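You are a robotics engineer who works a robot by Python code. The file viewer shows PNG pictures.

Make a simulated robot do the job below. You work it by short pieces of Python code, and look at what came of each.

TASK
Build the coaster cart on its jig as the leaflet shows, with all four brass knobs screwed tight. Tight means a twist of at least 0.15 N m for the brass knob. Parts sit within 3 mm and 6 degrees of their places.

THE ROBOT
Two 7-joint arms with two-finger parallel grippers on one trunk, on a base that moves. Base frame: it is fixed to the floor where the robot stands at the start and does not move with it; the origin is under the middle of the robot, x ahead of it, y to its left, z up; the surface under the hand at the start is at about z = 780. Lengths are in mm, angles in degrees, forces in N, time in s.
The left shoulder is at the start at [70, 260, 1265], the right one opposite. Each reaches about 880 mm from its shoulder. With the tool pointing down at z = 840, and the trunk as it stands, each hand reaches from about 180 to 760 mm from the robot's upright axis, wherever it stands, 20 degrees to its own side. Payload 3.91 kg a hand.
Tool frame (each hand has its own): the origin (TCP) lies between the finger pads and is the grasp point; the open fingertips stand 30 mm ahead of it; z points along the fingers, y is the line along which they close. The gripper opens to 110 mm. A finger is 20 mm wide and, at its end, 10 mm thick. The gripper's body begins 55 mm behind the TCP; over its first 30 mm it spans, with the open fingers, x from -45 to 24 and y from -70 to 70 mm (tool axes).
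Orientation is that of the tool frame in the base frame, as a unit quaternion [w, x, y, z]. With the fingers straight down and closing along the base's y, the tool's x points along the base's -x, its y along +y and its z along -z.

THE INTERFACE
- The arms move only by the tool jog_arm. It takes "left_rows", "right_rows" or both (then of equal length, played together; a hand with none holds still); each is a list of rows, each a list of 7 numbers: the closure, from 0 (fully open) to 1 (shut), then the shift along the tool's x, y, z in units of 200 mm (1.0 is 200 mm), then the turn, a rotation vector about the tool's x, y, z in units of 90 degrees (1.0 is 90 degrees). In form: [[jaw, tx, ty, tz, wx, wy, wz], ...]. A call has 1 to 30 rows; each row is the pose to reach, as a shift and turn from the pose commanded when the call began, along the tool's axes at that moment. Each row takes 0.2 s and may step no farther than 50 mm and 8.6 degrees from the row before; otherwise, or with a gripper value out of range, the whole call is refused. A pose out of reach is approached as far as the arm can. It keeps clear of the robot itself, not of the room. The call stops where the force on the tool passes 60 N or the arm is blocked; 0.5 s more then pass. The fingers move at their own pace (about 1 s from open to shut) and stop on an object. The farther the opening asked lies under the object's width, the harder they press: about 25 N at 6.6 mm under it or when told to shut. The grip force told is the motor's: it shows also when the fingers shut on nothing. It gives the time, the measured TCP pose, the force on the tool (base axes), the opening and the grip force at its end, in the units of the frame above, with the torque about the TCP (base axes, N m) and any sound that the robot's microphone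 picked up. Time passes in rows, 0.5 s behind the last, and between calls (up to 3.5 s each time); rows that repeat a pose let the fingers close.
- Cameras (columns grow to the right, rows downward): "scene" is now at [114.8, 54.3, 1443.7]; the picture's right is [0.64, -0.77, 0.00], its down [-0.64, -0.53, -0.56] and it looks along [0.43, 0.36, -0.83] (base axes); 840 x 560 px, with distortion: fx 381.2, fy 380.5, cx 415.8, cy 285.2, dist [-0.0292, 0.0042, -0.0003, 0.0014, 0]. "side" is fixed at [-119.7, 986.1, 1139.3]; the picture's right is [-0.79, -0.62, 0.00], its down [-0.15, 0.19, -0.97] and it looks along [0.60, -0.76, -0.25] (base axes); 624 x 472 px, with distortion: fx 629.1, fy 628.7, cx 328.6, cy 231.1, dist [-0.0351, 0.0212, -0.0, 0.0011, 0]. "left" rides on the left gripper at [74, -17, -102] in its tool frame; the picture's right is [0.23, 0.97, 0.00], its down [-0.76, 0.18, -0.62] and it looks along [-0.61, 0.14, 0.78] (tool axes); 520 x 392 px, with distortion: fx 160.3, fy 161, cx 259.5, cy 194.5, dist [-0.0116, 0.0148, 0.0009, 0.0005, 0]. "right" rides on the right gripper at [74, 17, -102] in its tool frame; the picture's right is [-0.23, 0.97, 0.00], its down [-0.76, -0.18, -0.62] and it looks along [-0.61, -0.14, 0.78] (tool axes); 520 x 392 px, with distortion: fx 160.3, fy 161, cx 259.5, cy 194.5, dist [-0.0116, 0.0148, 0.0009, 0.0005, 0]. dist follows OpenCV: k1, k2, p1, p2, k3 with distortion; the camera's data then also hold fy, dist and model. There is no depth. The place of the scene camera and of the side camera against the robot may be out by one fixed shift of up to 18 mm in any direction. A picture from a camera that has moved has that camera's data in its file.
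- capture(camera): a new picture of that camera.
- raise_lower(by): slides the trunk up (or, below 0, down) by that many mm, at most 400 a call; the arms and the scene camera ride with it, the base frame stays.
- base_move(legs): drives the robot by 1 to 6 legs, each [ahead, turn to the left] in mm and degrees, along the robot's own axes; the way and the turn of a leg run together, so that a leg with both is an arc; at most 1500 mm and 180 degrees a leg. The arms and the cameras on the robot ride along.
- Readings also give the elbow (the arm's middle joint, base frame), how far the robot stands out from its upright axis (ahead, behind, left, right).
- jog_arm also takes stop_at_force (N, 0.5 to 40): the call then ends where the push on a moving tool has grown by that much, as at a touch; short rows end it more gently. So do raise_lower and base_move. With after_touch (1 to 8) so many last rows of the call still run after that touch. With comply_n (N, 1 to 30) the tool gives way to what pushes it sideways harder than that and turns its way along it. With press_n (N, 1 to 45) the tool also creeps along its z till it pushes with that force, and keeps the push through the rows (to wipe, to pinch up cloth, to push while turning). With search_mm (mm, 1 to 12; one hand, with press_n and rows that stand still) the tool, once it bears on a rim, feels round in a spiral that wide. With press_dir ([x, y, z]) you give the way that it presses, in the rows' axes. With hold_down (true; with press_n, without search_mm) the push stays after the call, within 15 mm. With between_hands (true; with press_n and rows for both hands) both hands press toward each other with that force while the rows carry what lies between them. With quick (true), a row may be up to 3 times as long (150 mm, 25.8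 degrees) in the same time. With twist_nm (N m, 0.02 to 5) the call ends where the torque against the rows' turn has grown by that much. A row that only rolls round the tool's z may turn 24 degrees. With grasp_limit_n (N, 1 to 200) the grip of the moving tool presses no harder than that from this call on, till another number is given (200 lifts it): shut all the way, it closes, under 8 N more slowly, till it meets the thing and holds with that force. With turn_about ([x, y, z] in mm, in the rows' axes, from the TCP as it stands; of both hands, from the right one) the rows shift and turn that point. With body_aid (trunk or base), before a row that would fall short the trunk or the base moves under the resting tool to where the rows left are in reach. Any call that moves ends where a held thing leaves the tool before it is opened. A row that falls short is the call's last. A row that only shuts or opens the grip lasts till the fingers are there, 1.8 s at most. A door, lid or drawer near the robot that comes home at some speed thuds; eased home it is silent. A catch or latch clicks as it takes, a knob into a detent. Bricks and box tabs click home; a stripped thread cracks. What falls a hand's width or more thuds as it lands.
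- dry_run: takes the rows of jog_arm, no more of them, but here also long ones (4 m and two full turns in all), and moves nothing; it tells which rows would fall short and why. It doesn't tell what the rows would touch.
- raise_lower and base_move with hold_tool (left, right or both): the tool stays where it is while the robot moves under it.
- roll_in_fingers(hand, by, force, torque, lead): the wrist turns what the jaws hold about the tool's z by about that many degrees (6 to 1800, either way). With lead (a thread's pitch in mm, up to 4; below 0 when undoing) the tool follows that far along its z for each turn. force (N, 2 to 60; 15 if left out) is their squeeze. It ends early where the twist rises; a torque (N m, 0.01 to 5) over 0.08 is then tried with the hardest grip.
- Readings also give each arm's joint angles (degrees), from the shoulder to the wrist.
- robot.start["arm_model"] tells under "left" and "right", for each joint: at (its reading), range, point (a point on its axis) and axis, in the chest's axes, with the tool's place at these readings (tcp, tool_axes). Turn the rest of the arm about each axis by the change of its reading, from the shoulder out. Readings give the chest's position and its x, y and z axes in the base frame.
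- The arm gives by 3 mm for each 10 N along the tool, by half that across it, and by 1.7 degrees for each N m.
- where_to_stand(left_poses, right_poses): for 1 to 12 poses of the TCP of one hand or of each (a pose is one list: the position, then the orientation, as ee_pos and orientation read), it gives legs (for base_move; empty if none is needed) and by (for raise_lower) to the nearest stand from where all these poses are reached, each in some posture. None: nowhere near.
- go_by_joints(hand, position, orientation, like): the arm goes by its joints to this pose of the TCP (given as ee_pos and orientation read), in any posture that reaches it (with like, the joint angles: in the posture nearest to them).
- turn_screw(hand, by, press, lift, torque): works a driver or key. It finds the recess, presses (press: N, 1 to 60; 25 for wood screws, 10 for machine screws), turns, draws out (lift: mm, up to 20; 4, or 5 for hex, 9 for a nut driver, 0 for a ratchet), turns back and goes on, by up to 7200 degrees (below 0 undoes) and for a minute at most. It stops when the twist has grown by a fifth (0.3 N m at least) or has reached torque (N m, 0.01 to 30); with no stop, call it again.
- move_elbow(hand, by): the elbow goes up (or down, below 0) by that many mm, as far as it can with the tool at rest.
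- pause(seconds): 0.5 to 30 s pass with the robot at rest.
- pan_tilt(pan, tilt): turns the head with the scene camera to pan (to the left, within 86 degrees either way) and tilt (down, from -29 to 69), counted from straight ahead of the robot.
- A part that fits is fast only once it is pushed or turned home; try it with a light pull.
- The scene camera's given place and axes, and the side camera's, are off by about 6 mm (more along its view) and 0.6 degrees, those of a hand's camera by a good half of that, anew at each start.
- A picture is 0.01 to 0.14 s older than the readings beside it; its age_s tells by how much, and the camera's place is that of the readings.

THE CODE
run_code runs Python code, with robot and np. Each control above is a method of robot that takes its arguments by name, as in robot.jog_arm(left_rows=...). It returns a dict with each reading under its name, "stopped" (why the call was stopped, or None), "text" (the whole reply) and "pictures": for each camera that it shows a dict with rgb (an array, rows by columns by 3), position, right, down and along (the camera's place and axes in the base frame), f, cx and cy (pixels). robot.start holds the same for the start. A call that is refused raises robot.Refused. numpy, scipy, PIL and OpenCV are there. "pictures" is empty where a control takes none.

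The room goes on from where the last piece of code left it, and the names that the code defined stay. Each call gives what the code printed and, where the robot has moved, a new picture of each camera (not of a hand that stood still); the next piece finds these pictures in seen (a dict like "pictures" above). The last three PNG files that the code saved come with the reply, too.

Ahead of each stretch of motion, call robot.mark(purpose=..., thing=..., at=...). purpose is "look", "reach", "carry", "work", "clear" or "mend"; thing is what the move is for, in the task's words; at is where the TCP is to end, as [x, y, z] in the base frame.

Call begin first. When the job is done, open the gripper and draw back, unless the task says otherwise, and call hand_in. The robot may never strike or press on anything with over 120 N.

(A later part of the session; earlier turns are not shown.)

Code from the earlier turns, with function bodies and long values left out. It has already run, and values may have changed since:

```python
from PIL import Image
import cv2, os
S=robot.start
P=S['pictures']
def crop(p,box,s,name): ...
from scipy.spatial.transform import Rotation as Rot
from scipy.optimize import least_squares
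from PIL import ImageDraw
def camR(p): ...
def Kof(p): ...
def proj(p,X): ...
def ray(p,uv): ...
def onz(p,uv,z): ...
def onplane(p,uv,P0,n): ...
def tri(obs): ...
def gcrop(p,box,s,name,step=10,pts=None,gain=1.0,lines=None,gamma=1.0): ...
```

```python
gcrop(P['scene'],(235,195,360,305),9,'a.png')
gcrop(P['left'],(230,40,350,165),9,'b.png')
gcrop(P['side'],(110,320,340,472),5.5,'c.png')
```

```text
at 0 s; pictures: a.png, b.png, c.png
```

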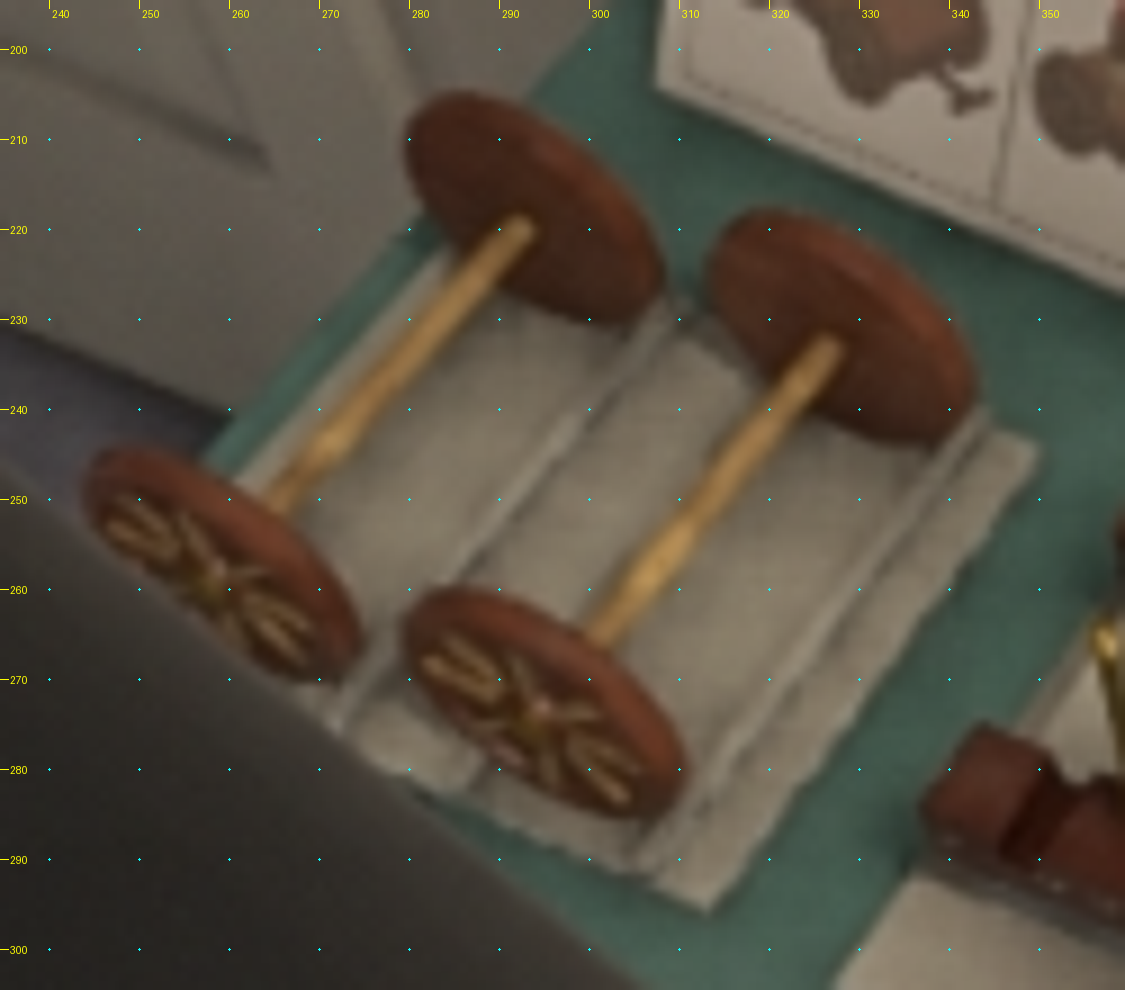

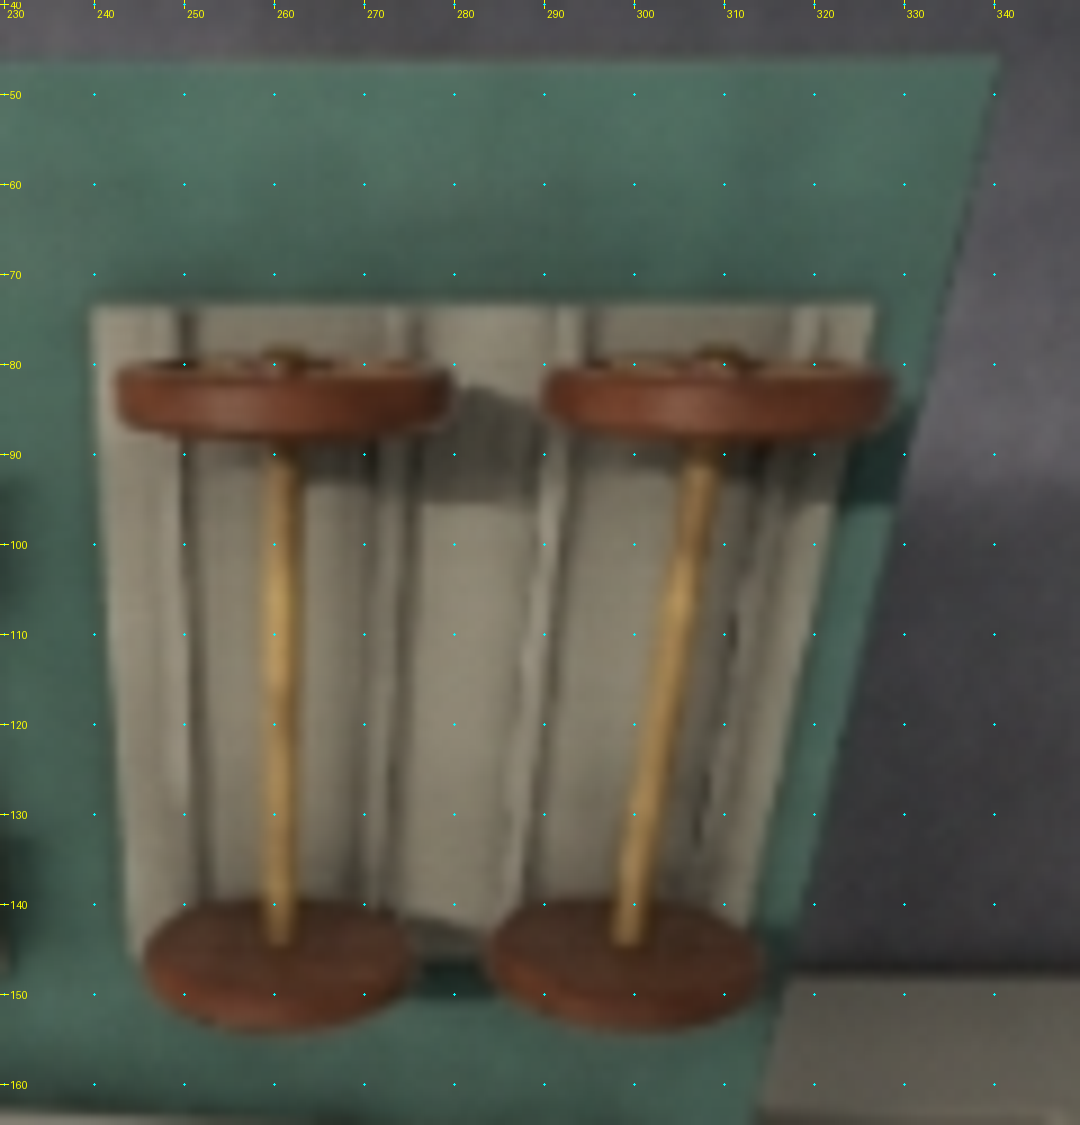

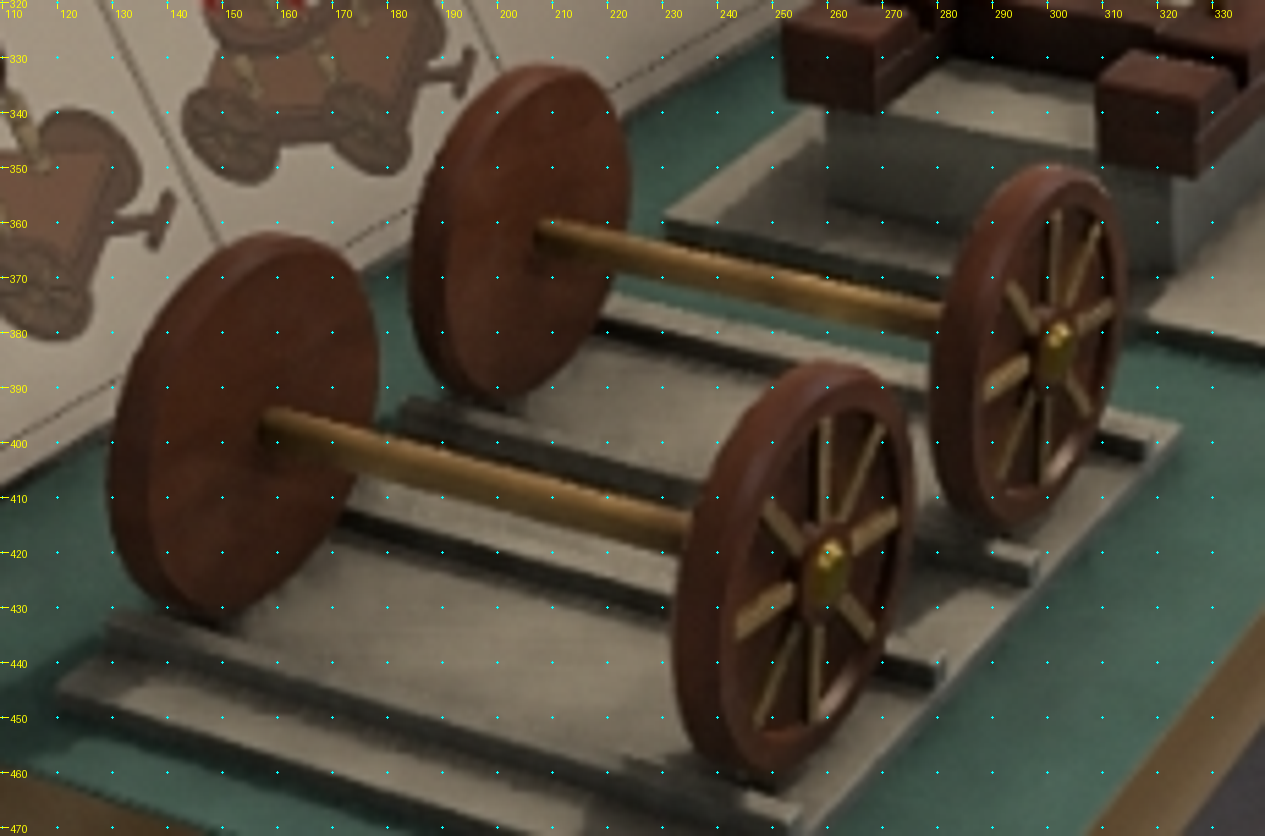

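```python
PICS={'sc0':('scene',P['scene']),'l0':('left',P['left']),'r0':('right',P['right']),'sd0':('side',P['side'])}
OBS={}
def ob(name,**kw):
    for k,v in kw.items(): OBS.setdefault(name,{})[k]=v
ob('JNL',sc0=(327.0,304.0),l0=(220.7,69.8),sd0=(341.5,382.5))
ob('JNR',sc0=(417.2,343.8),l0=(117.8,68.5),sd0=(393.7,324.0),r0=(350.4,16.2))
ob('JFR',sc0=(449.7,280.3),r0=(358.3,108.8))
ob('JFL',l0=(229.5,147.6),sd0=(230,358.7))
ob('NLb',sc0=(361.0,286.0),l0=(186.2,98.7),sd0=(330.5,321.6))
ob('NRb',sc0=(396.2,300.5),l0=(146.0,98.5),sd0=(352.5,303),r0=(413.5,14.2))
ob('FLb',sc0=(379.8,257.3),l0=(196.2,138.6),sd0=(279.3,313))
ob('FRb',sc0=(414.2,270.7),l0=(161.8,138.6),sd0=(304.5,295.7),r0=(408.3,72.3))
ob('NLt',sc0=(357.2,264.5),l0=(170.0,105.8),sd0=(331,269.3))
ob('NRt',sc0=(395.2,279.7),l0=(120.3,105.5),sd0=(353,254))
ob('FLt',sc0=(377.7,234.6),sd0=(278.7,261.7))
ob('FRt',sc0=(414.3,248.8),l0=(143.7,151.4),sd0=(304,247),r0=(445.5,72.7))
ob('p1',sc0=(489.7,298.5),r0=(320.8,117.5),l0=(88.7,139.5),sd0=(344.3,263.7))
ob('p2',sc0=(514.3,308.2),r0=(298.8,128.2),l0=(64.8,139.0),sd0=(355.3,256.3))
ob('p3',sc0=(539.8,318.2),r0=(278.5,138),l0=(39.6,138.3),sd0=(365,249.5))
ob('p4',sc0=(565.7,328.3),r0=(259.5,147.2),l0=(12.3,137.5),sd0=(374.3,243.3))
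ob('k1',sc0=(473.6,331.8),r0=(311.2,84.7),l0=(87.2,105.5),sd0=(375.5,291.3))
ob('k2',sc0=(499.0,346.1),r0=(286.1,94.5),l0=(56.5,100.1),sd0=(390,282.5))
ob('k3',sc0=(525.1,349.3),r0=(269.3,111.6),l0=(38.0,107.1),sd0=(391,274))
ob('k4',sc0=(552.4,360.5),r0=(250,122.5),sd0=(400,266))
ob('MNL',sc0=(456.5,347.3),r0=(313.8,58.3),l0=(88.5,83),sd0=(393.3,305.5))
ob('MNR',sc0=(556.8,389.8),r0=(232.5,107.8))
ob('MFL',sc0=(478.3,298.0),l0=(121.8,142.4))
ob('MFR',sc0=(571.7,334.3),r0=(256.7,151.3))
ob('ANR',sc0=(313.2,295.7),l0=(239.6,73.4),sd0=(324.5,397))
ob('a1F',sc0=(326.4,233.2),l0=(260.5,143.3),sd0=(208,361.5))
ob('a2F',sc0=(292.4,220),l0=(299.2,143.3),sd0=(158,396))
ob('a1N',sc0=(293.7,275.3),l0=(261,78.8),sd0=(302.3,383.5))
ob('a2N',sc0=(257.5,260),l0=(309.3,78.8),sd0=(261,423.3))
CORR={c:np.zeros(6) for c in ['scene','side','left','right']}
def corr(p,c):
    R=camR(p);q=dict(p)
    R2=Rot.from_rotvec(np.radians(c[3:])).as_matrix()@R
    q['position']=np.array(p['position'])+R.T@c[:3]
    q['right'],q['down'],q['along']=R2
    return q
def C(key):
    cam,p=PICS[key];return corr(p,CORR[cam])
LEVEL=[['JNL','JNR','JFR','JFL'],['NLb','NRb','FLb','FRb'],['NLt','NRt','FLt','FRt'],['p1','p2','p3','p4'],['k1','k2','k3','k4'],['MNL','MNR','MFL','MFR'],['a1F','a2F','a1N','a2N']]
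VERT=[('NLb','NLt'),('NRb','NRt'),('FLb','FLt'),('FRb','FRt')]
KNOWN={}
def bundle(verbose=True):
    names=[n for n in OBS if len(OBS[n])>=2 or n in KNOWN]
    cams=list(CORR)
    keys=sorted({k for n in names for k in OBS[n]})
    X0=[tri([(C(k),uv) for k,uv in OBS[n].items()])[0] if len(OBS[n])>=2 else KNOWN[n][0] for n in names]
    x0=np.concatenate([np.concatenate([CORR[c] for c in cams]),np.zeros(6*len(keys)),np.ravel(X0)])
    ix={n:i for i,n in enumerate(names)}
    byk={k:([ix[n] for n in names if k in OBS[n]],np.array([OBS[n][k] for n in names if k in OBS[n]])) for k in keys}
    def unpack(x):
        return {c:x[6*i:6*i+6] for i,c in enumerate(cams)},x[24:24+6*len(keys)].reshape(-1,6),x[24+6*len(keys):].reshape(-1,3)
    def f(x):
        cc,pp,X=unpack(x);r=[]
        for j,k in enumerate(keys):
            cam,p=PICS[k];ii,uv=byk[k]
            r.append(((proj(corr(p,cc[cam]+pp[j]),X[ii])-uv)/0.4).ravel())
            r.append(pp[j]/np.array([.3,.3,.3,.05,.05,.05]))
        for c in cams:
            s=[10,10,10,.5,.5,.5] if c in('scene','side') else [2.2,2.2,2.8,.3,.3,.3]
            r.append(cc[c]/np.array(s))
        for g in LEVEL:
            g=[n for n in g if n in ix]
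            z=X[[ix[n] for n in g],2];r.append((z-z.mean())/0.3)
        for a,b in VERT: r.append((X[ix[a],:2]-X[ix[b],:2])/0.3)
        for n,(v,s) in KNOWN.items():
            if n in ix: r.append((X[ix[n]]-v)/np.array(s))
        return np.concatenate(r)
    res=least_squares(f,x0,loss='soft_l1',f_scale=2.0)
    cc,pp,X=unpack(res.x)
    for c in cams: CORR[c]=cc[c].copy()
    cov=np.linalg.inv(res.jac.T@res.jac);sd=np.sqrt(np.diag(cov))[24+6*len(keys):].reshape(-1,3)
    global LM,PP
    LM={n:X[ix[n]].copy() for n in names};PP={k:pp[j].copy() for j,k in enumerate(keys)}
    if verbose:
        for c in cams: print(c,CORR[c])
        for n in names:
            e={k:float(np.round(np.linalg.norm(proj(corr(PICS[k][1],CORR[PICS[k][0]]+PP[k]),LM[n])[0]-uv),1)) for k,uv in OBS[n].items()}
            print(n,LM[n],'sd',sd[ix[n]].round(1),e)
bundle()
```

```text
scene [-6.72 -2.8  -2.94  0.74 -0.55 -0.39]
side [-13.45  -6.41  -4.47  -0.15  -0.21   0.26]
left [-0.68  1.19  0.09 -0.   -0.4   0.52]
right [-0.53 -1.77  0.38 -0.01  0.19  0.25]
JNL [299.76 441.03 783.56] sd [2.1 2.  3.7] {'sc0': 0.0, 'l0': 0.3, 'sd0': 0.3}
JNR [347.9  245.84 783.47] sd [2.2 2.1 3.7] {'sc0': 0.3, 'l0': 0.3, 'sd0': 0.4, 'r0': 0.1}
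JFR [503.05 283.36 783.46] sd [2.7 2.2 3.7] {'sc0': 0.2, 'r0': 0.2}
JFL [454.06 478.48 783.39] sd [2.6 2.2 3.7] {'l0': 0.3, 'sd0': 0.3}
NLb [355.81 390.58 832.28] sd [2.1 1.9 3.4] {'sc0': 0.5, 'l0': 0.2, 'sd0': 0.1}
NRb [374.07 316.55 832.2 ] sd [2.1 1.9 3.4] {'sc0': 0.7, 'l0': 0.3, 'sd0': 0.2, 'r0': 0.2}
FLb [429.41 408.77 832.19] sd [2.3 2.  3.4] {'sc0': 0.6, 'l0': 0.3, 'sd0': 0.4}
FRb [447.17 335.16 832.25] sd [2.3 1.9 3.4] {'sc0': 0.5, 'l0': 0.3, 'sd0': 0.6, 'r0': 0.4}
NLt [355.82 390.5  903.73] sd [2.1 1.9 3. ] {'sc0': 0.4, 'l0': 0.1, 'sd0': 0.1}
NRt [374.08 316.54 903.84] sd [2.1 1.9 3. ] {'sc0': 0.2, 'l0': 0.2, 'sd0': 0.2}
FLt [429.4  408.63 903.85] sd [2.3 2.  3. ] {'sc0': 0.3, 'sd0': 0.2}
FRt [447.2  335.08 903.93] sd [2.3 1.9 3. ] {'sc0': 0.6, 'l0': 0.5, 'sd0': 0.7, 'r0': 0.3}
p1 [486.65 183.53 836.01] sd [2.6 2.2 3.5] {'sc0': 0.0, 'r0': 0.2, 'l0': 0.1, 'sd0': 0.1}
p2 [497.85 136.69 836.03] sd [2.7 2.4 3.5] {'sc0': 0.1, 'r0': 0.1, 'l0': 0.1, 'sd0': 0.1}
p3 [509.32  89.91 836.02] sd [2.8 2.6 3.5] {'sc0': 0.1, 'r0': 0.1, 'l0': 0.1, 'sd0': 0.2}
p4 [520.65  43.17 836.05] sd [2.9 2.9 3.5] {'sc0': 0.2, 'r0': 0.1, 'l0': 0.2, 'sd0': 0.1}
k1 [428.97 174.61 797.62] sd [2.4 2.3 3.7] {'sc0': 0.1, 'r0': 0.1, 'l0': 0.1, 'sd0': 0.0}
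k2 [434.36 121.45 797.66] sd [2.5 2.5 3.7] {'sc0': 0.0, 'r0': 0.0, 'l0': 0.2, 'sd0': 0.2}
k3 [458.99  80.28 797.67] sd [2.6 2.7 3.7] {'sc0': 0.3, 'r0': 0.2, 'l0': 0.0, 'sd0': 0.1}
k4 [471.28  30.66 797.73] sd [2.7 3.  3.7] {'sc0': 0.2, 'r0': 0.2, 'sd0': 0.3}
MNL [388.17 183.58 784.97] sd [2.3 2.2 3.7] {'sc0': 0.2, 'r0': 0.1, 'l0': 0.3, 'sd0': 0.2}
MNR [434.21  -2.24 785.01] sd [2.7 3.2 3.7] {'sc0': 0.1, 'r0': 0.2}
MFL [504.42 212.11 785.07] sd [2.8 2.3 3.7] {'sc0': 0.2, 'l0': 0.4}
MFR [550.26  27.22 785.01] sd [3.2 3.1 3.7] {'sc0': 0.1, 'r0': 0.2}
ANR [296.25 478.52 781.85] sd [2.2 2.1 3.7] {'sc0': 0.2, 'l0': 0.1, 'sd0': 0.1}
a1F [412.29 551.09 818.85] sd [2.4 2.4 3.5] {'sc0': 0.1, 'l0': 0.3, 'sd0': 0.2}
a2F [391.18 638.62 818.88] sd [2.5 2.8 3.5] {'sc0': 0.1, 'l0': 0.4, 'sd0': 0.4}
a1N [293.03 521.96 818.6 ] sd [2.2 2.3 3.5] {'sc0': 0.4, 'l0': 0.1, 'sd0': 0.4}
a2N [271.53 609.11 818.78] sd [2.3 2.7 3.5] {'sc0': 0.1, 'l0': 0.2, 'sd0': 0.1}
at 0 s; pictures: none, as the robot has not moved
```

```python
O=np.mean([LM[n] for n in ['NLb','NRb','FLb','FRb']],0);O[2]=0
va=(LM['FLb']+LM['FRb']-LM['NLb']-LM['NRb']);vb=(LM['NLb']+LM['FLb']-LM['NRb']-LM['FRb'])
print(np.degrees(np.arctan2(va[1],va[0])),np.degrees(np.arctan2(vb[1],vb[0]))-90)
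for a,b in [('JNL','JNR'),('JFL','JFR'),('MNL','MNR'),('p1','p4')]:
    d=LM[a]-LM[b];print(a,b,np.degrees(np.arctan2(d[1],d[0]))-90,np.linalg.norm(d))
TH=13.8
def setframe(th):
    global EA,EB,EZ,RT
    t=np.radians(th);EA=np.array([np.cos(t),np.sin(t),0]);EB=np.array([-np.sin(t),np.cos(t),0]);EZ=np.array([0,0,1.]);RT=np.array([EA,EB,EZ])
setframe(TH)
def T(X): return (np.array(X)-O)@RT.T
def W(a,b=None,z=None):
    v=np.array(a,float) if b is None else np.array([a,b,z],float)
    return O+v@RT
for n in LM: print(n,T(LM[n]))
gcrop(P['scene'],(495,185,610,305),9,'a.png',gamma=.75)
gcrop(P['right'],(265,145,355,240),11,'b.png',gamma=.75)
gcrop(P['left'],(35,155,155,250),10,'c.png',gamma=.7)
```

```text
14.08175844551003 13.714169525736068
JNL JNR 13.853923180112531 201.0391468978339
JFL JFR 14.094747517610585 201.17849603315838
MNL MNR 13.914468279008517 191.4443414525933
p1 p4 13.614356467467857 144.42094504266038
JNL [-80.25 100.29 783.56]
JNR [ -80.06 -100.74  783.47]
JFR [  79.57 -101.31  783.46]
JFL [ 78.53  99.87 783.39]
NLb [-37.85  37.94 832.28]
NRb [-37.77 -38.31 832.2 ]
FLb [ 37.96  38.05 832.19]
FRb [ 37.66 -37.67 832.25]
NLt [-37.86  37.86 903.73]
NRt [-37.76 -38.32 903.84]
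FLt [ 37.93  37.91 903.85]
FRt [ 37.66 -37.76 903.93]
p1 [  39.83 -194.35  836.01]
p2 [  39.53 -242.51  836.03]
p3 [  39.51 -290.67  836.02]
p4 [  39.36 -338.77  836.05]
k1 [ -18.31 -189.26  797.62]
k2 [ -25.76 -242.16  797.66]
k3 [ -11.66 -288.02  797.67]
k4 [ -11.57 -339.14  797.73]
MNL [ -55.8  -170.81  784.97]
MNR [ -55.42 -362.25  785.01]
MFL [  63.9  -170.83  785.07]
MFR [  64.32 -361.32  785.01]
ANR [-74.71 137.54 781.85]
a1F [ 55.29 180.33 818.85]
a2F [ 55.67 270.37 818.88]
a1N [-67.48 180.49 818.6 ]
a2N [-67.57 270.26 818.78]
at 0 s; pictures: a.png, b.png, c.png
```

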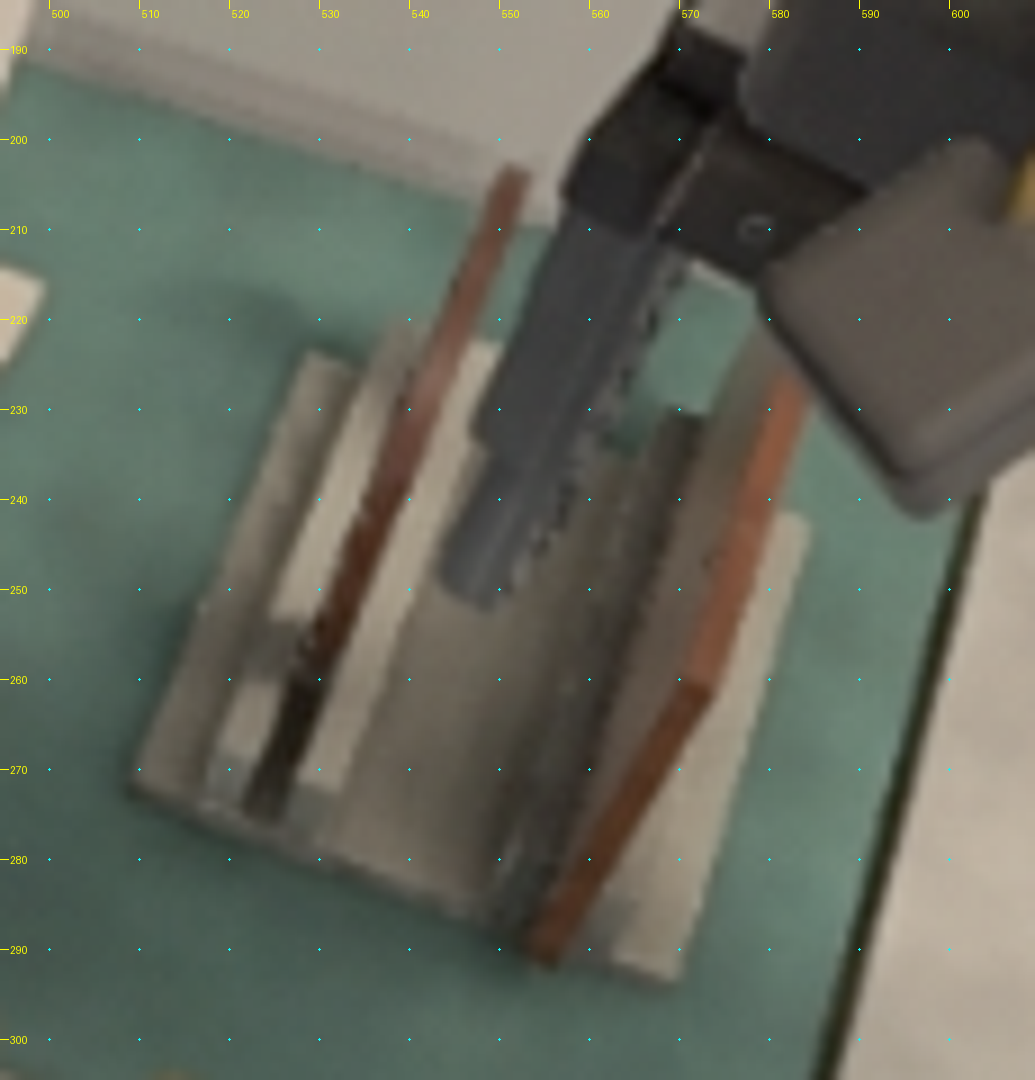

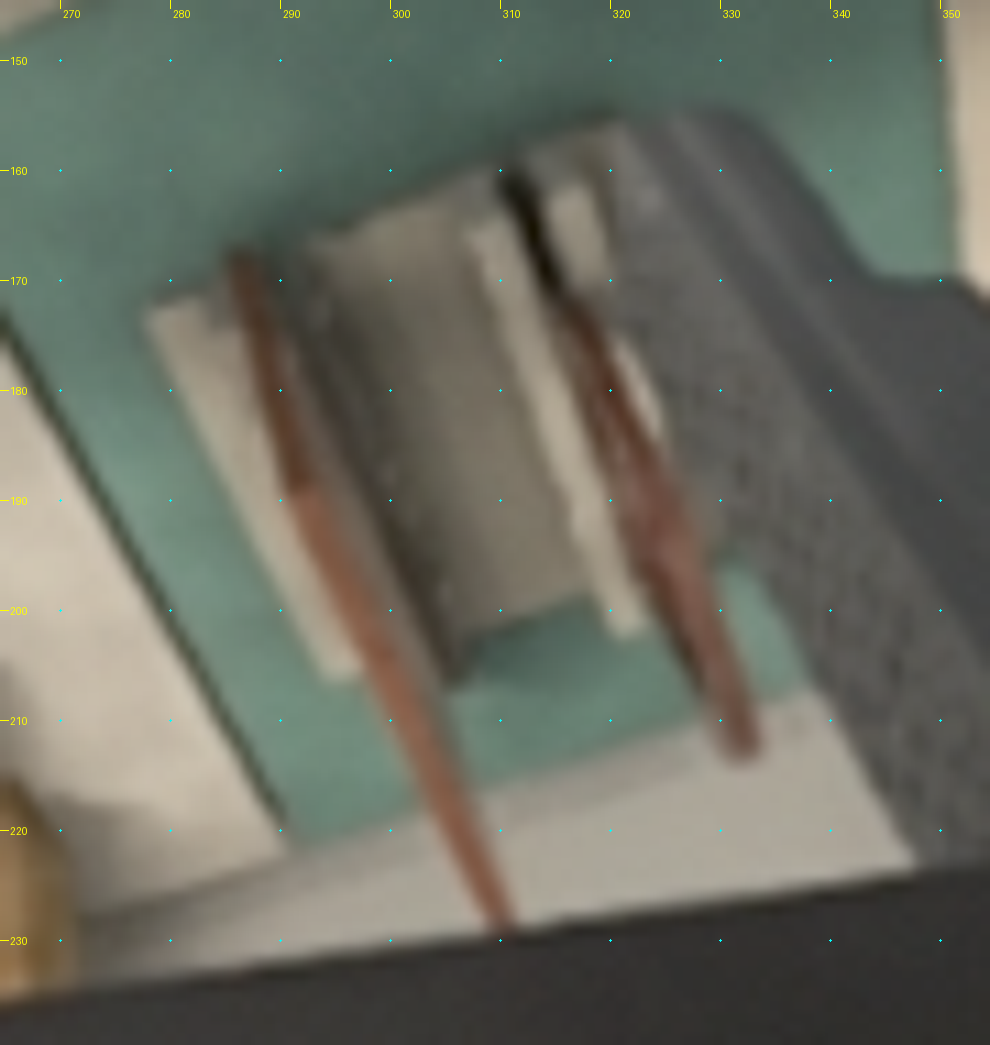

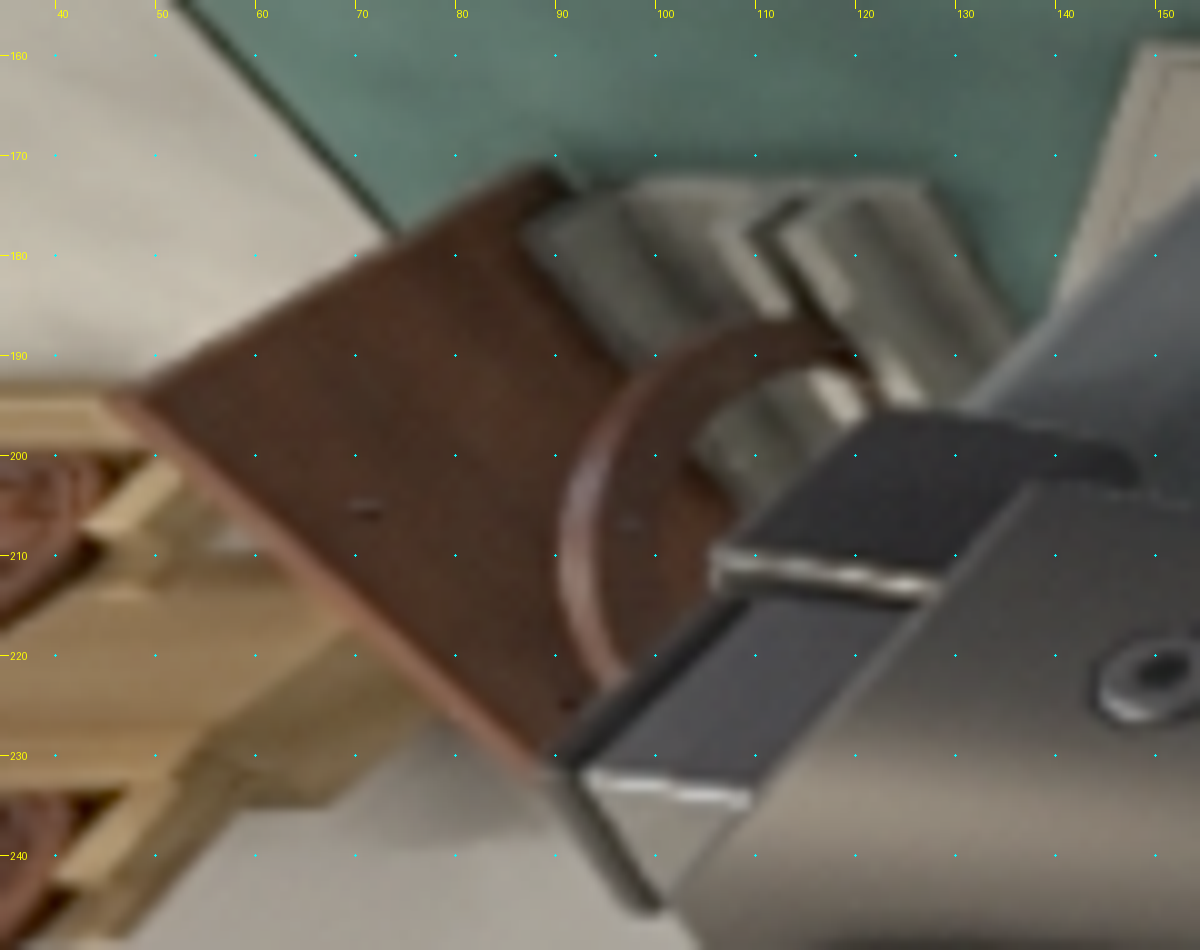

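```python
gcrop(P['side'],(235,195,335,295),11,'a.png',gamma=.6)
sc,sd,l0,r0=C('sc0'),C('sd0'),C('l0'),C('r0')
def tt(name,*obs):
    X,e=tri(obs);print(name,T(X),e);return T(X)
tt('deck top near',(sc,(572,261)),(r0,(291.7,189)),(l0,(47,194.5)))
tt('deck bottom near',(sc,(554.7,291.5)),(r0,(286.2,167.5)),(l0,(89,171)))
tt('leaf BR',(sc,(466.3,274)),(r0,(349.5,126)),(l0,(148.5,159)))
print('leaf BL',T(onz(sc,(307.5,204.5),781)))
tt('leaf TR',(sc,(519,128)),(r0,(422,253.5)),(sd,(212.5,140)))
print('rack', T(onz(sc,(508.7,271.5),785)),T(onz(sc,(570,293),785)),T(onz(sc,(584.5,242),785)),T(onz(sc,(529,223.5),785)))
print('table', T(onz(sc,(549.5,426),780)),T(onz(l0,(340.5,45.7),780)),T(onz(r0,(290.5,222),780)))
```

```text
deck top near [ 145.11 -306.32  892.88] [array([ 0.2, -0.5]), array([-0.1, -0. ]), array([ 0.1, -0.4])]
deck bottom near [ 146.73 -307.02  785.55] [array([-0.1, -0.3]), array([-0.2, -0. ]), array([ 0. , -0.1])]
leaf BR [ 110.25 -125.71  783.52] [array([-0.3, -0.2]), array([-0.3,  0.2]), array([-0.1, -0.2])]
leaf BL [137.9  296.95 781.  ]
leaf TR [ 257.12 -136.09 1042.21] [array([-0.1,  1.5]), array([-1.3, -1.5]), array([-1.5, -2.6])]
rack [ 154.01 -205.88  785.  ] [ 156.64 -336.96  785.  ] [ 306.69 -335.86  785.  ] [ 306.26 -206.58  785.  ]
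table [-120.29 -367.76  780.  ] [-113.89  328.03  780.  ] [ 380.34 -377.67  780.  ]
at 0 s; pictures: a.png
```

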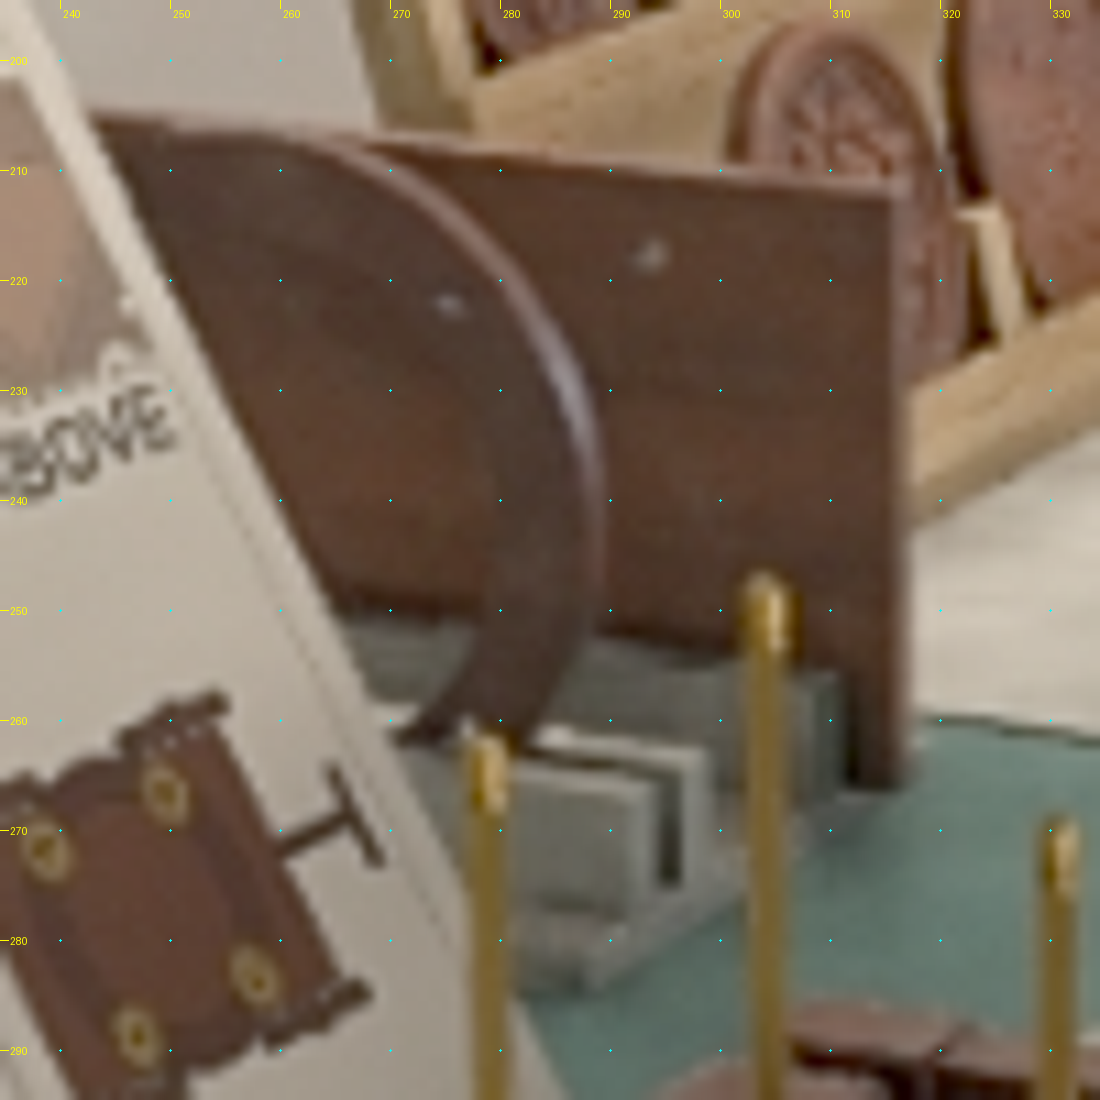

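```python
def rect(p,origin,ex,ey,xr,yr,s=5,name=None,step=10,gamma=.7,pts=None,circ=None):
    xs=np.arange(xr[0],xr[1],1/s)+.5/s;ys=np.arange(yr[0],yr[1],1/s)+.5/s
    XX,YY=np.meshgrid(xs,ys)
    Pw=np.array(origin)+XX.reshape(-1,1)*np.array(ex)+YY.reshape(-1,1)*np.array(ey)
    uv=proj(p,Pw).astype(np.float32)
    a=cv2.remap(p['rgb'],uv[:,0].reshape(XX.shape),uv[:,1].reshape(XX.shape),cv2.INTER_CUBIC)
    a=((a/255.)**gamma*255).astype(np.uint8)
    im=Image.fromarray(a);d=ImageDraw.Draw(im)
    Tt=lambda x,y:((x-xr[0])*s,(y-yr[0])*s)
    if step:
        for x in range(int(np.ceil(xr[0]/step))*step,int(xr[1]),step):
            d.text((Tt(x,0)[0]-6,2),str(x),fill=(255,255,0))
            for y in range(int(np.ceil(yr[0]/step))*step,int(yr[1]),step):
                X,Y=Tt(x,y);d.ellipse([X-1,Y-1,X+1,Y+1],fill=(0,255,255))
        for y in range(int(np.ceil(yr[0]/step))*step,int(yr[1]),step):
            d.text((2,Tt(0,y)[1]-5),str(y),fill=(255,255,0))
    if pts is not None:
        for x,y in pts:
            X,Y=Tt(x,y);d.line([(X-5,Y),(X+5,Y)],fill=(255,0,255));d.line([(X,Y-5),(X,Y+5)],fill=(255,0,255))
    if circ is not None:
        for x,y,r in circ:
            X,Y=Tt(x,y);d.ellipse([X-r*s,Y-r*s,X+r*s,Y+r*s],outline=(0,255,0))
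    if name: im.save(name)
    return im
# x = b , y = a
rect(l0,W(0,0,832.2),EB,EA,(-110,110),(-70,70),5.5,'a.png')
rect(sc,W(0,0,832.2),EB,EA,(-110,110),(-70,70),5.5,'b.png')
rect(l0,W(0,0,818.8),EB,EA,(130,320),(-85,85),5.5,'c.png')
```

```text
at 0 s; pictures: a.png, b.png, c.png
```

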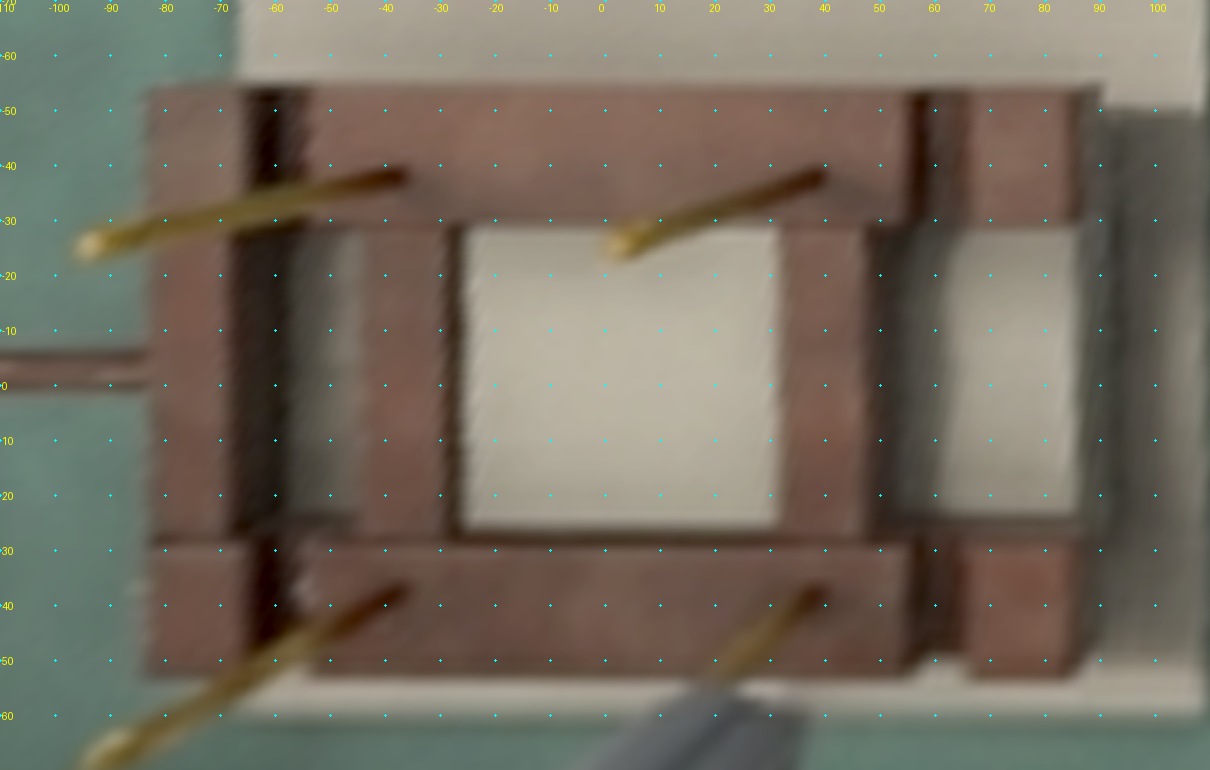

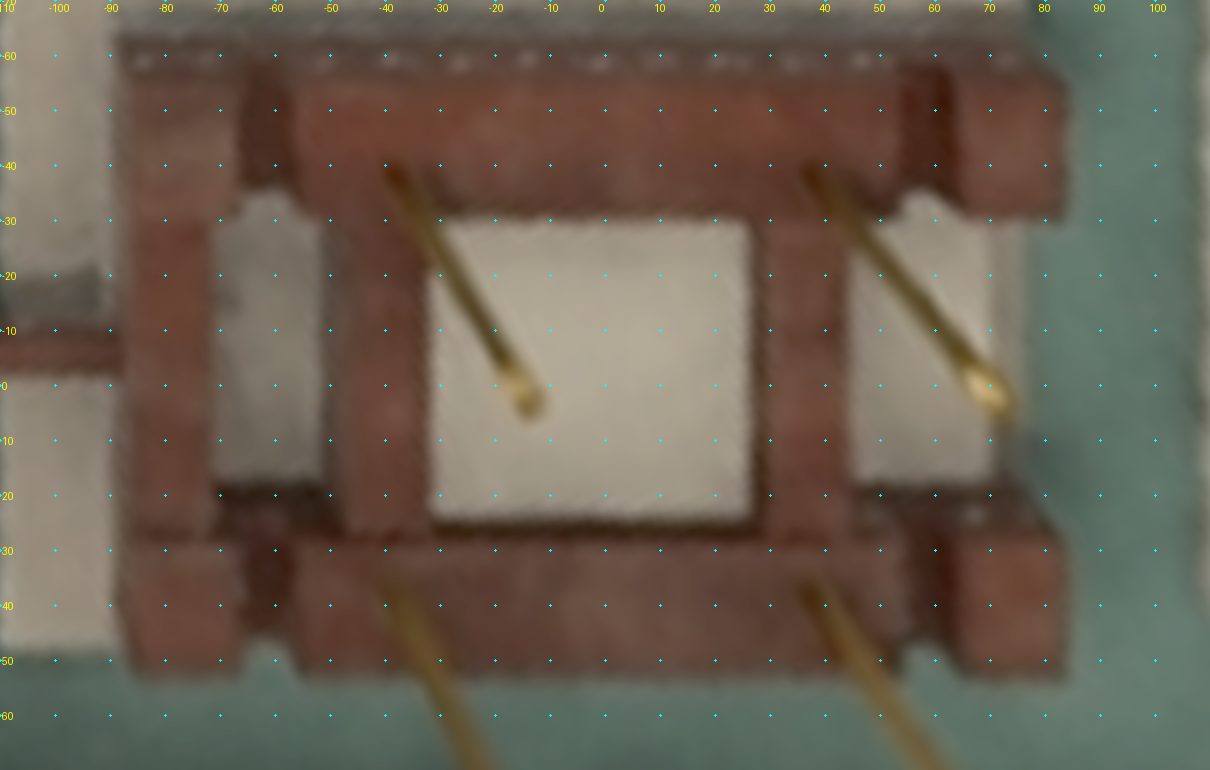

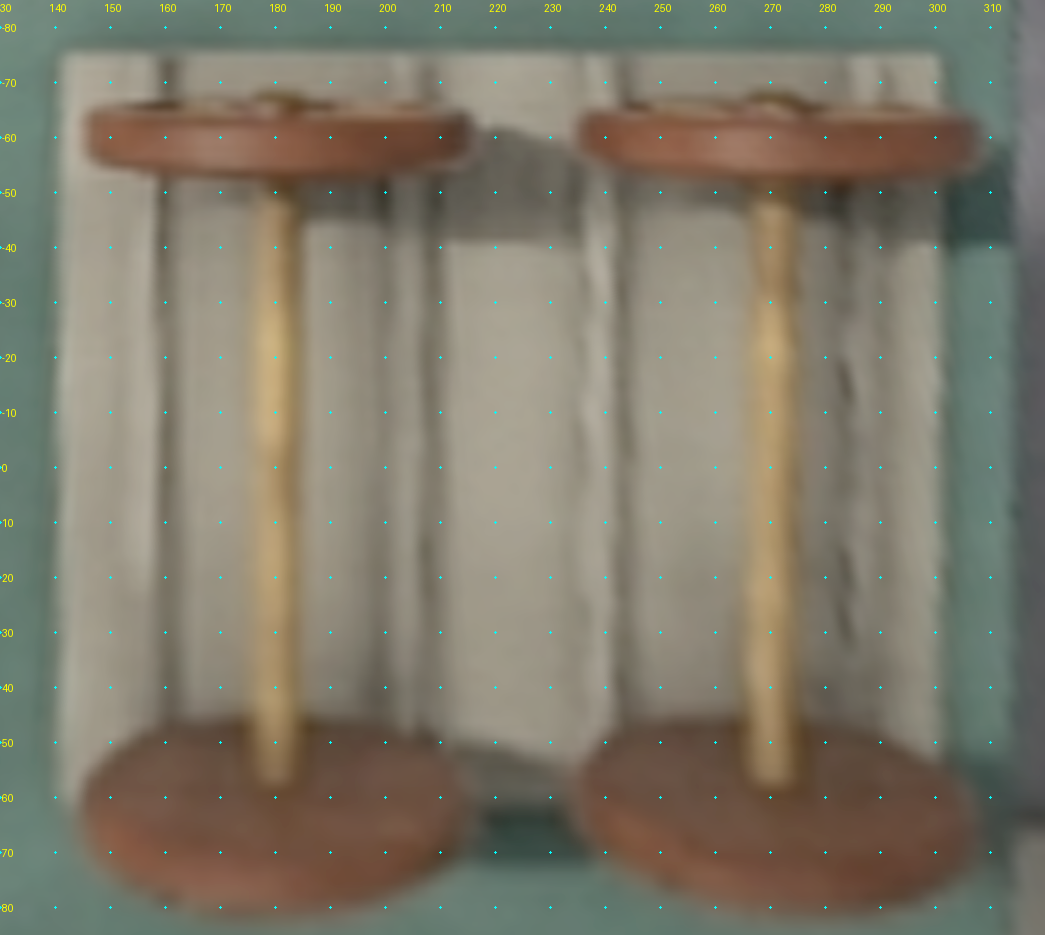

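```python
AM=S['arm_model']
def fk(hand,q,chest=None):
    m=AM[hand];R=np.eye(3);t=np.zeros(3);pts=[]
    for i in range(7):
        p=np.array(m['point'][i]);ax=np.array(m['axis'][i]);ax=ax/np.linalg.norm(ax)
        pts.append(R@p+t)
        Ri=Rot.from_rotvec(ax*np.radians(q[i]-m['at'][i])).as_matrix()
        t=t+R@(p-Ri@p);R=R@Ri
    c=np.array(chest if chest is not None else [0.5,-0.1,1265.2])
    return R@np.array(m['tcp'])+t+c, R@np.array(m['tool_axes']).T, np.array(pts)+c
def ik(hand,pos,Rm,q0,chest=None,w=0.02):
    rg=np.array(AM[hand]['range'])
    def f(q):
        p,R,_=fk(hand,q,chest)
        return np.concatenate([p-pos,np.degrees(Rot.from_matrix(R@Rm.T).as_rotvec())*3,w*(q-q0)])
    r=least_squares(f,np.clip(q0,rg[:,0]+2.1,rg[:,1]-2.1),bounds=(rg[:,0]+2,rg[:,1]-2))
    return r.x,np.linalg.norm(r.fun[:6])
def Rtool(y,z):
    y=np.array(y,float);z=np.array(z,float);z=z/np.linalg.norm(z);y=y-z*(y@z);y/=np.linalg.norm(y)
    return np.array([np.cross(y,z),y,z]).T
def quat(Rm):
    x,y,z,w=Rot.from_matrix(Rm).as_quat();return [w,x,y,z]
def q2R(q): return Rot.from_quat([q[1],q[2],q[3],q[0]]).as_matrix()
qL=np.array(S['left_joint angles']);qR=np.array(S['right_joint angles'])
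rng=np.random.default_rng(0)
def iks(hand,pos,Rm,n=14):
    rg=np.array(AM[hand]['range']);out=[]
    for i in range(n):
        q0=(qL if hand=='left' else qR) if i==0 else rng.uniform(rg[:,0],rg[:,1])
        q,e=ik(hand,pos,Rm,q0)
        if e<1:
            mg=np.min(np.minimum(q-rg[:,0],rg[:,1]-q));print(hand,q.round(0),'margin',mg.round(0),'elbow',fk(hand,q)[2][3].round(0))
for hand in['left','right']:
  for ys in [1,-1]:
    print('level deck',hand,ys);iks(hand,W(-59,0,856),Rtool(ys*EZ,EA))
print(robot.where_to_stand(left_poses=[list(W(-59,0,856))+quat(Rtool(EZ,EA)),list(W(231,-306,900))+quat(Rtool(EB,-EZ))])['text'])
```

```text
level deck left 1
left [-34.  21. -22. 115.  44.   8. -77.] margin 29.0 elbow [-106.  386.  953.]
left [-15.  39. -62. 112.  82.  -0. -70.] margin 2.0 elbow [  4. 477. 962.]
left [-29. -21.  35. 116. -27.  10. -93.] margin 2.0 elbow [-84. 141. 940.]
left [-29. -21.  35. 116. -27.  10. -93.] margin 2.0 elbow [-84. 141. 940.]
left [-34. -13.  23. 116. -12.  10. -90.] margin 10.0 elbow [-114.  186.  942.]
left [-17.  39. -60. 112.  80.   0. -71.] margin 4.0 elbow [ -3. 475. 961.]
left [-35.  19. -19. 115.  41.   8. -78.] margin 29.0 elbow [-111.  375.  953.]
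left [-19.  38. -56. 113.  77.   1. -71.] margin 7.0 elbow [-14. 470. 961.]
level deck left -1
left [-37.  11.  -8. 116.  27.  10.  99.] margin 28.0 elbow [-129.  326.  949.]
left [165. 141. 118. 112.  82.  -0. 110.] margin 2.0 elbow [  4. 478. 962.]
left [-15.  39. -62. 112.  82.  -0. 110.] margin 2.0 elbow [  4. 477. 962.]
left [-15.  39. -62. 112.  82.  -0. 110.] margin 2.0 elbow [  4. 477. 962.]
left [157. 145. 132. 113.  71.   3. 108.] margin 2.0 elbow [-36. 458. 959.]
level deck right 1
level deck right -1
legs: [[75.0, 0.0], [0.0, -15.0]]
by: 0.0
at 0 s; pictures: scene, side
```

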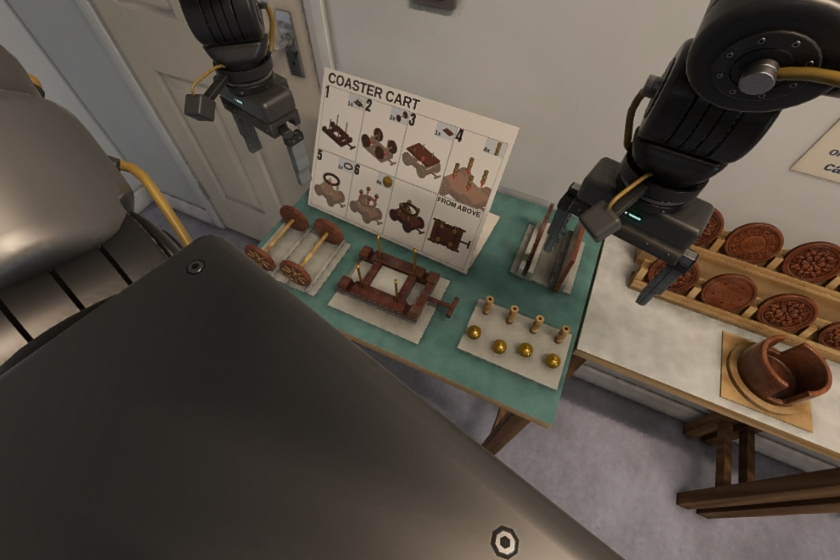

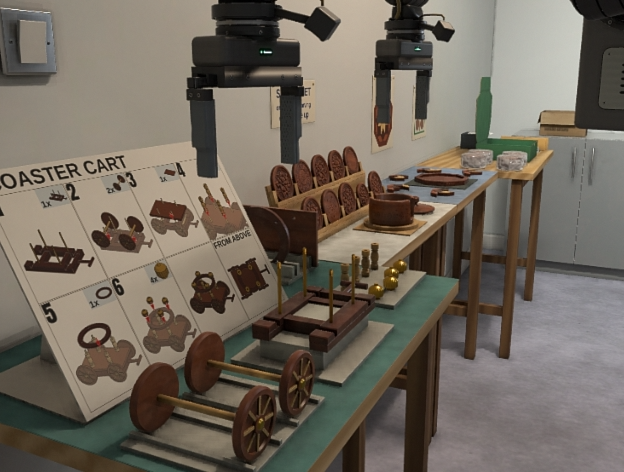

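```python
for dz in [0,-100,-200]:
  for ys in [1,-1]:
    for tilt in [0,15]:
        t=np.radians(tilt)
        Rm=Rtool(ys*EB,-EZ*np.cos(t)+EA*np.sin(t))
        best=None
        for i in range(6):
            rg=np.array(AM['left']['range'])
            q0=qL if i==0 else rng.uniform(rg[:,0],rg[:,1])
            q,e=ik('left',W(231,-306,960),Rm,q0,chest=[.5,-.1,1265+dz])
            if i==0: q1,e1=q,e
            if best is None or e<best[1]: best=(q,e)
        print(dz,ys,tilt,q1.round(0),round(e1,1),best[0].round(0),round(best[1],1))
for pos in [W(-61,180,870),W(-61,270,870),W(-61,60,875),W(-61,-60,875)]:
    print(pos,ik('left',pos,Rtool(EA,-EZ),qL))
print('right rack');iks('right',W(231,-306,900),Rtool(EB,-EZ),5)
print('right rod FL');iks('right',W(38,38,920),Rtool(EB,-EZ),5)
print('left post4');iks('left',W(39,-339,850),Rtool(EB,-EZ),5)
```

```text
0 1 0 [-64. 145.  43. 102. -23.   5. 170.] 179.0 [  65.  -14.  -16.   30.   53. -100.  -19.] 0.0
0 1 15 [-64. 145.  42. 105. -22.  -4. 168.] 170.3 [ 81.   2. -73.  39. -82. -29. 135.] 0.1
0 -1 0 [-64. 145.  43. 102. -23.   5.  -8.] 178.9 [  62.  -13.  -17.   37.   44. -104.  170.] 0.0
0 -1 15 [-64. 145.  42. 105. -22.  -4. -12.] 170.4 [  94.    1. -117.   52.  -65.    6.  -22.] 0.0
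-100 1 0 [-64. 145.  55.  98. -35.  10. 170.] 144.5 [  77.  -15.  -25.   22.   68. -113.  -32.] 0.1
-100 1 15 [-64. 145.  55. 102. -34.  -1. 168.] 133.0 [ 92.  -8. -40.   4. -82. -56. 108.] 18.4
-100 -1 0 [-64. 145.  55.  98. -35.  10.  -8.] 144.4 [  77.  -15.  -25.   22.   68. -113.  148.] 0.1
-100 -1 15 [-64. 145.  55. 102. -34.  -1. -12.] 133.1 [ 98.   3. -98.  48. -82.  -2. -31.] 0.0
-200 1 0 [-64. 145.  69.  93. -49.  14. 170.] 130.5 [  93.  -17.  -20.    7.   65. -113.  -33.] 0.0
-200 1 15 [-64. 145.  69.  98. -48.   2. 167.] 116.9 [  90.   -9.   17.   14.  -82. -113.  101.] 16.0
-200 -1 0 [-64. 145.  69.  93. -49.  14. -10.] 130.5 [  93.  -17.  -20.    7.   65. -113.  147.] 0.0
-200 -1 15 [-64. 145.  69.  98. -48.   2. -13.] 116.9 [ 111.   -1. -111.   45.  -82.   17.  -31.] 0.1
[299.44 523.02 870.  ] (array([-51.6 , 114.94,  -4.63, 119.  , -30.36,  -9.86,  48.55]), np.float64(0.015890637281001308))
[277.97 610.42 870.  ] (array([-36.58, 109.42, -21.7 , 107.65, -28.9 ,   0.11,  34.42]), np.float64(0.017117559137831462))
[328.06 406.49 875.  ] (array([-64.  , 139.71,   0.11, 129.08, -16.52, -17.45,  71.77]), np.float64(6.154542416874621))
[356.69 289.95 875.  ] (array([-64.  , 145.  ,  14.  , 132.65, -20.53, -14.53,  84.13]), np.float64(48.406219256444885))
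right rack
right rod FL
left post4
at 0 s; pictures: none, as the robot has not moved
```

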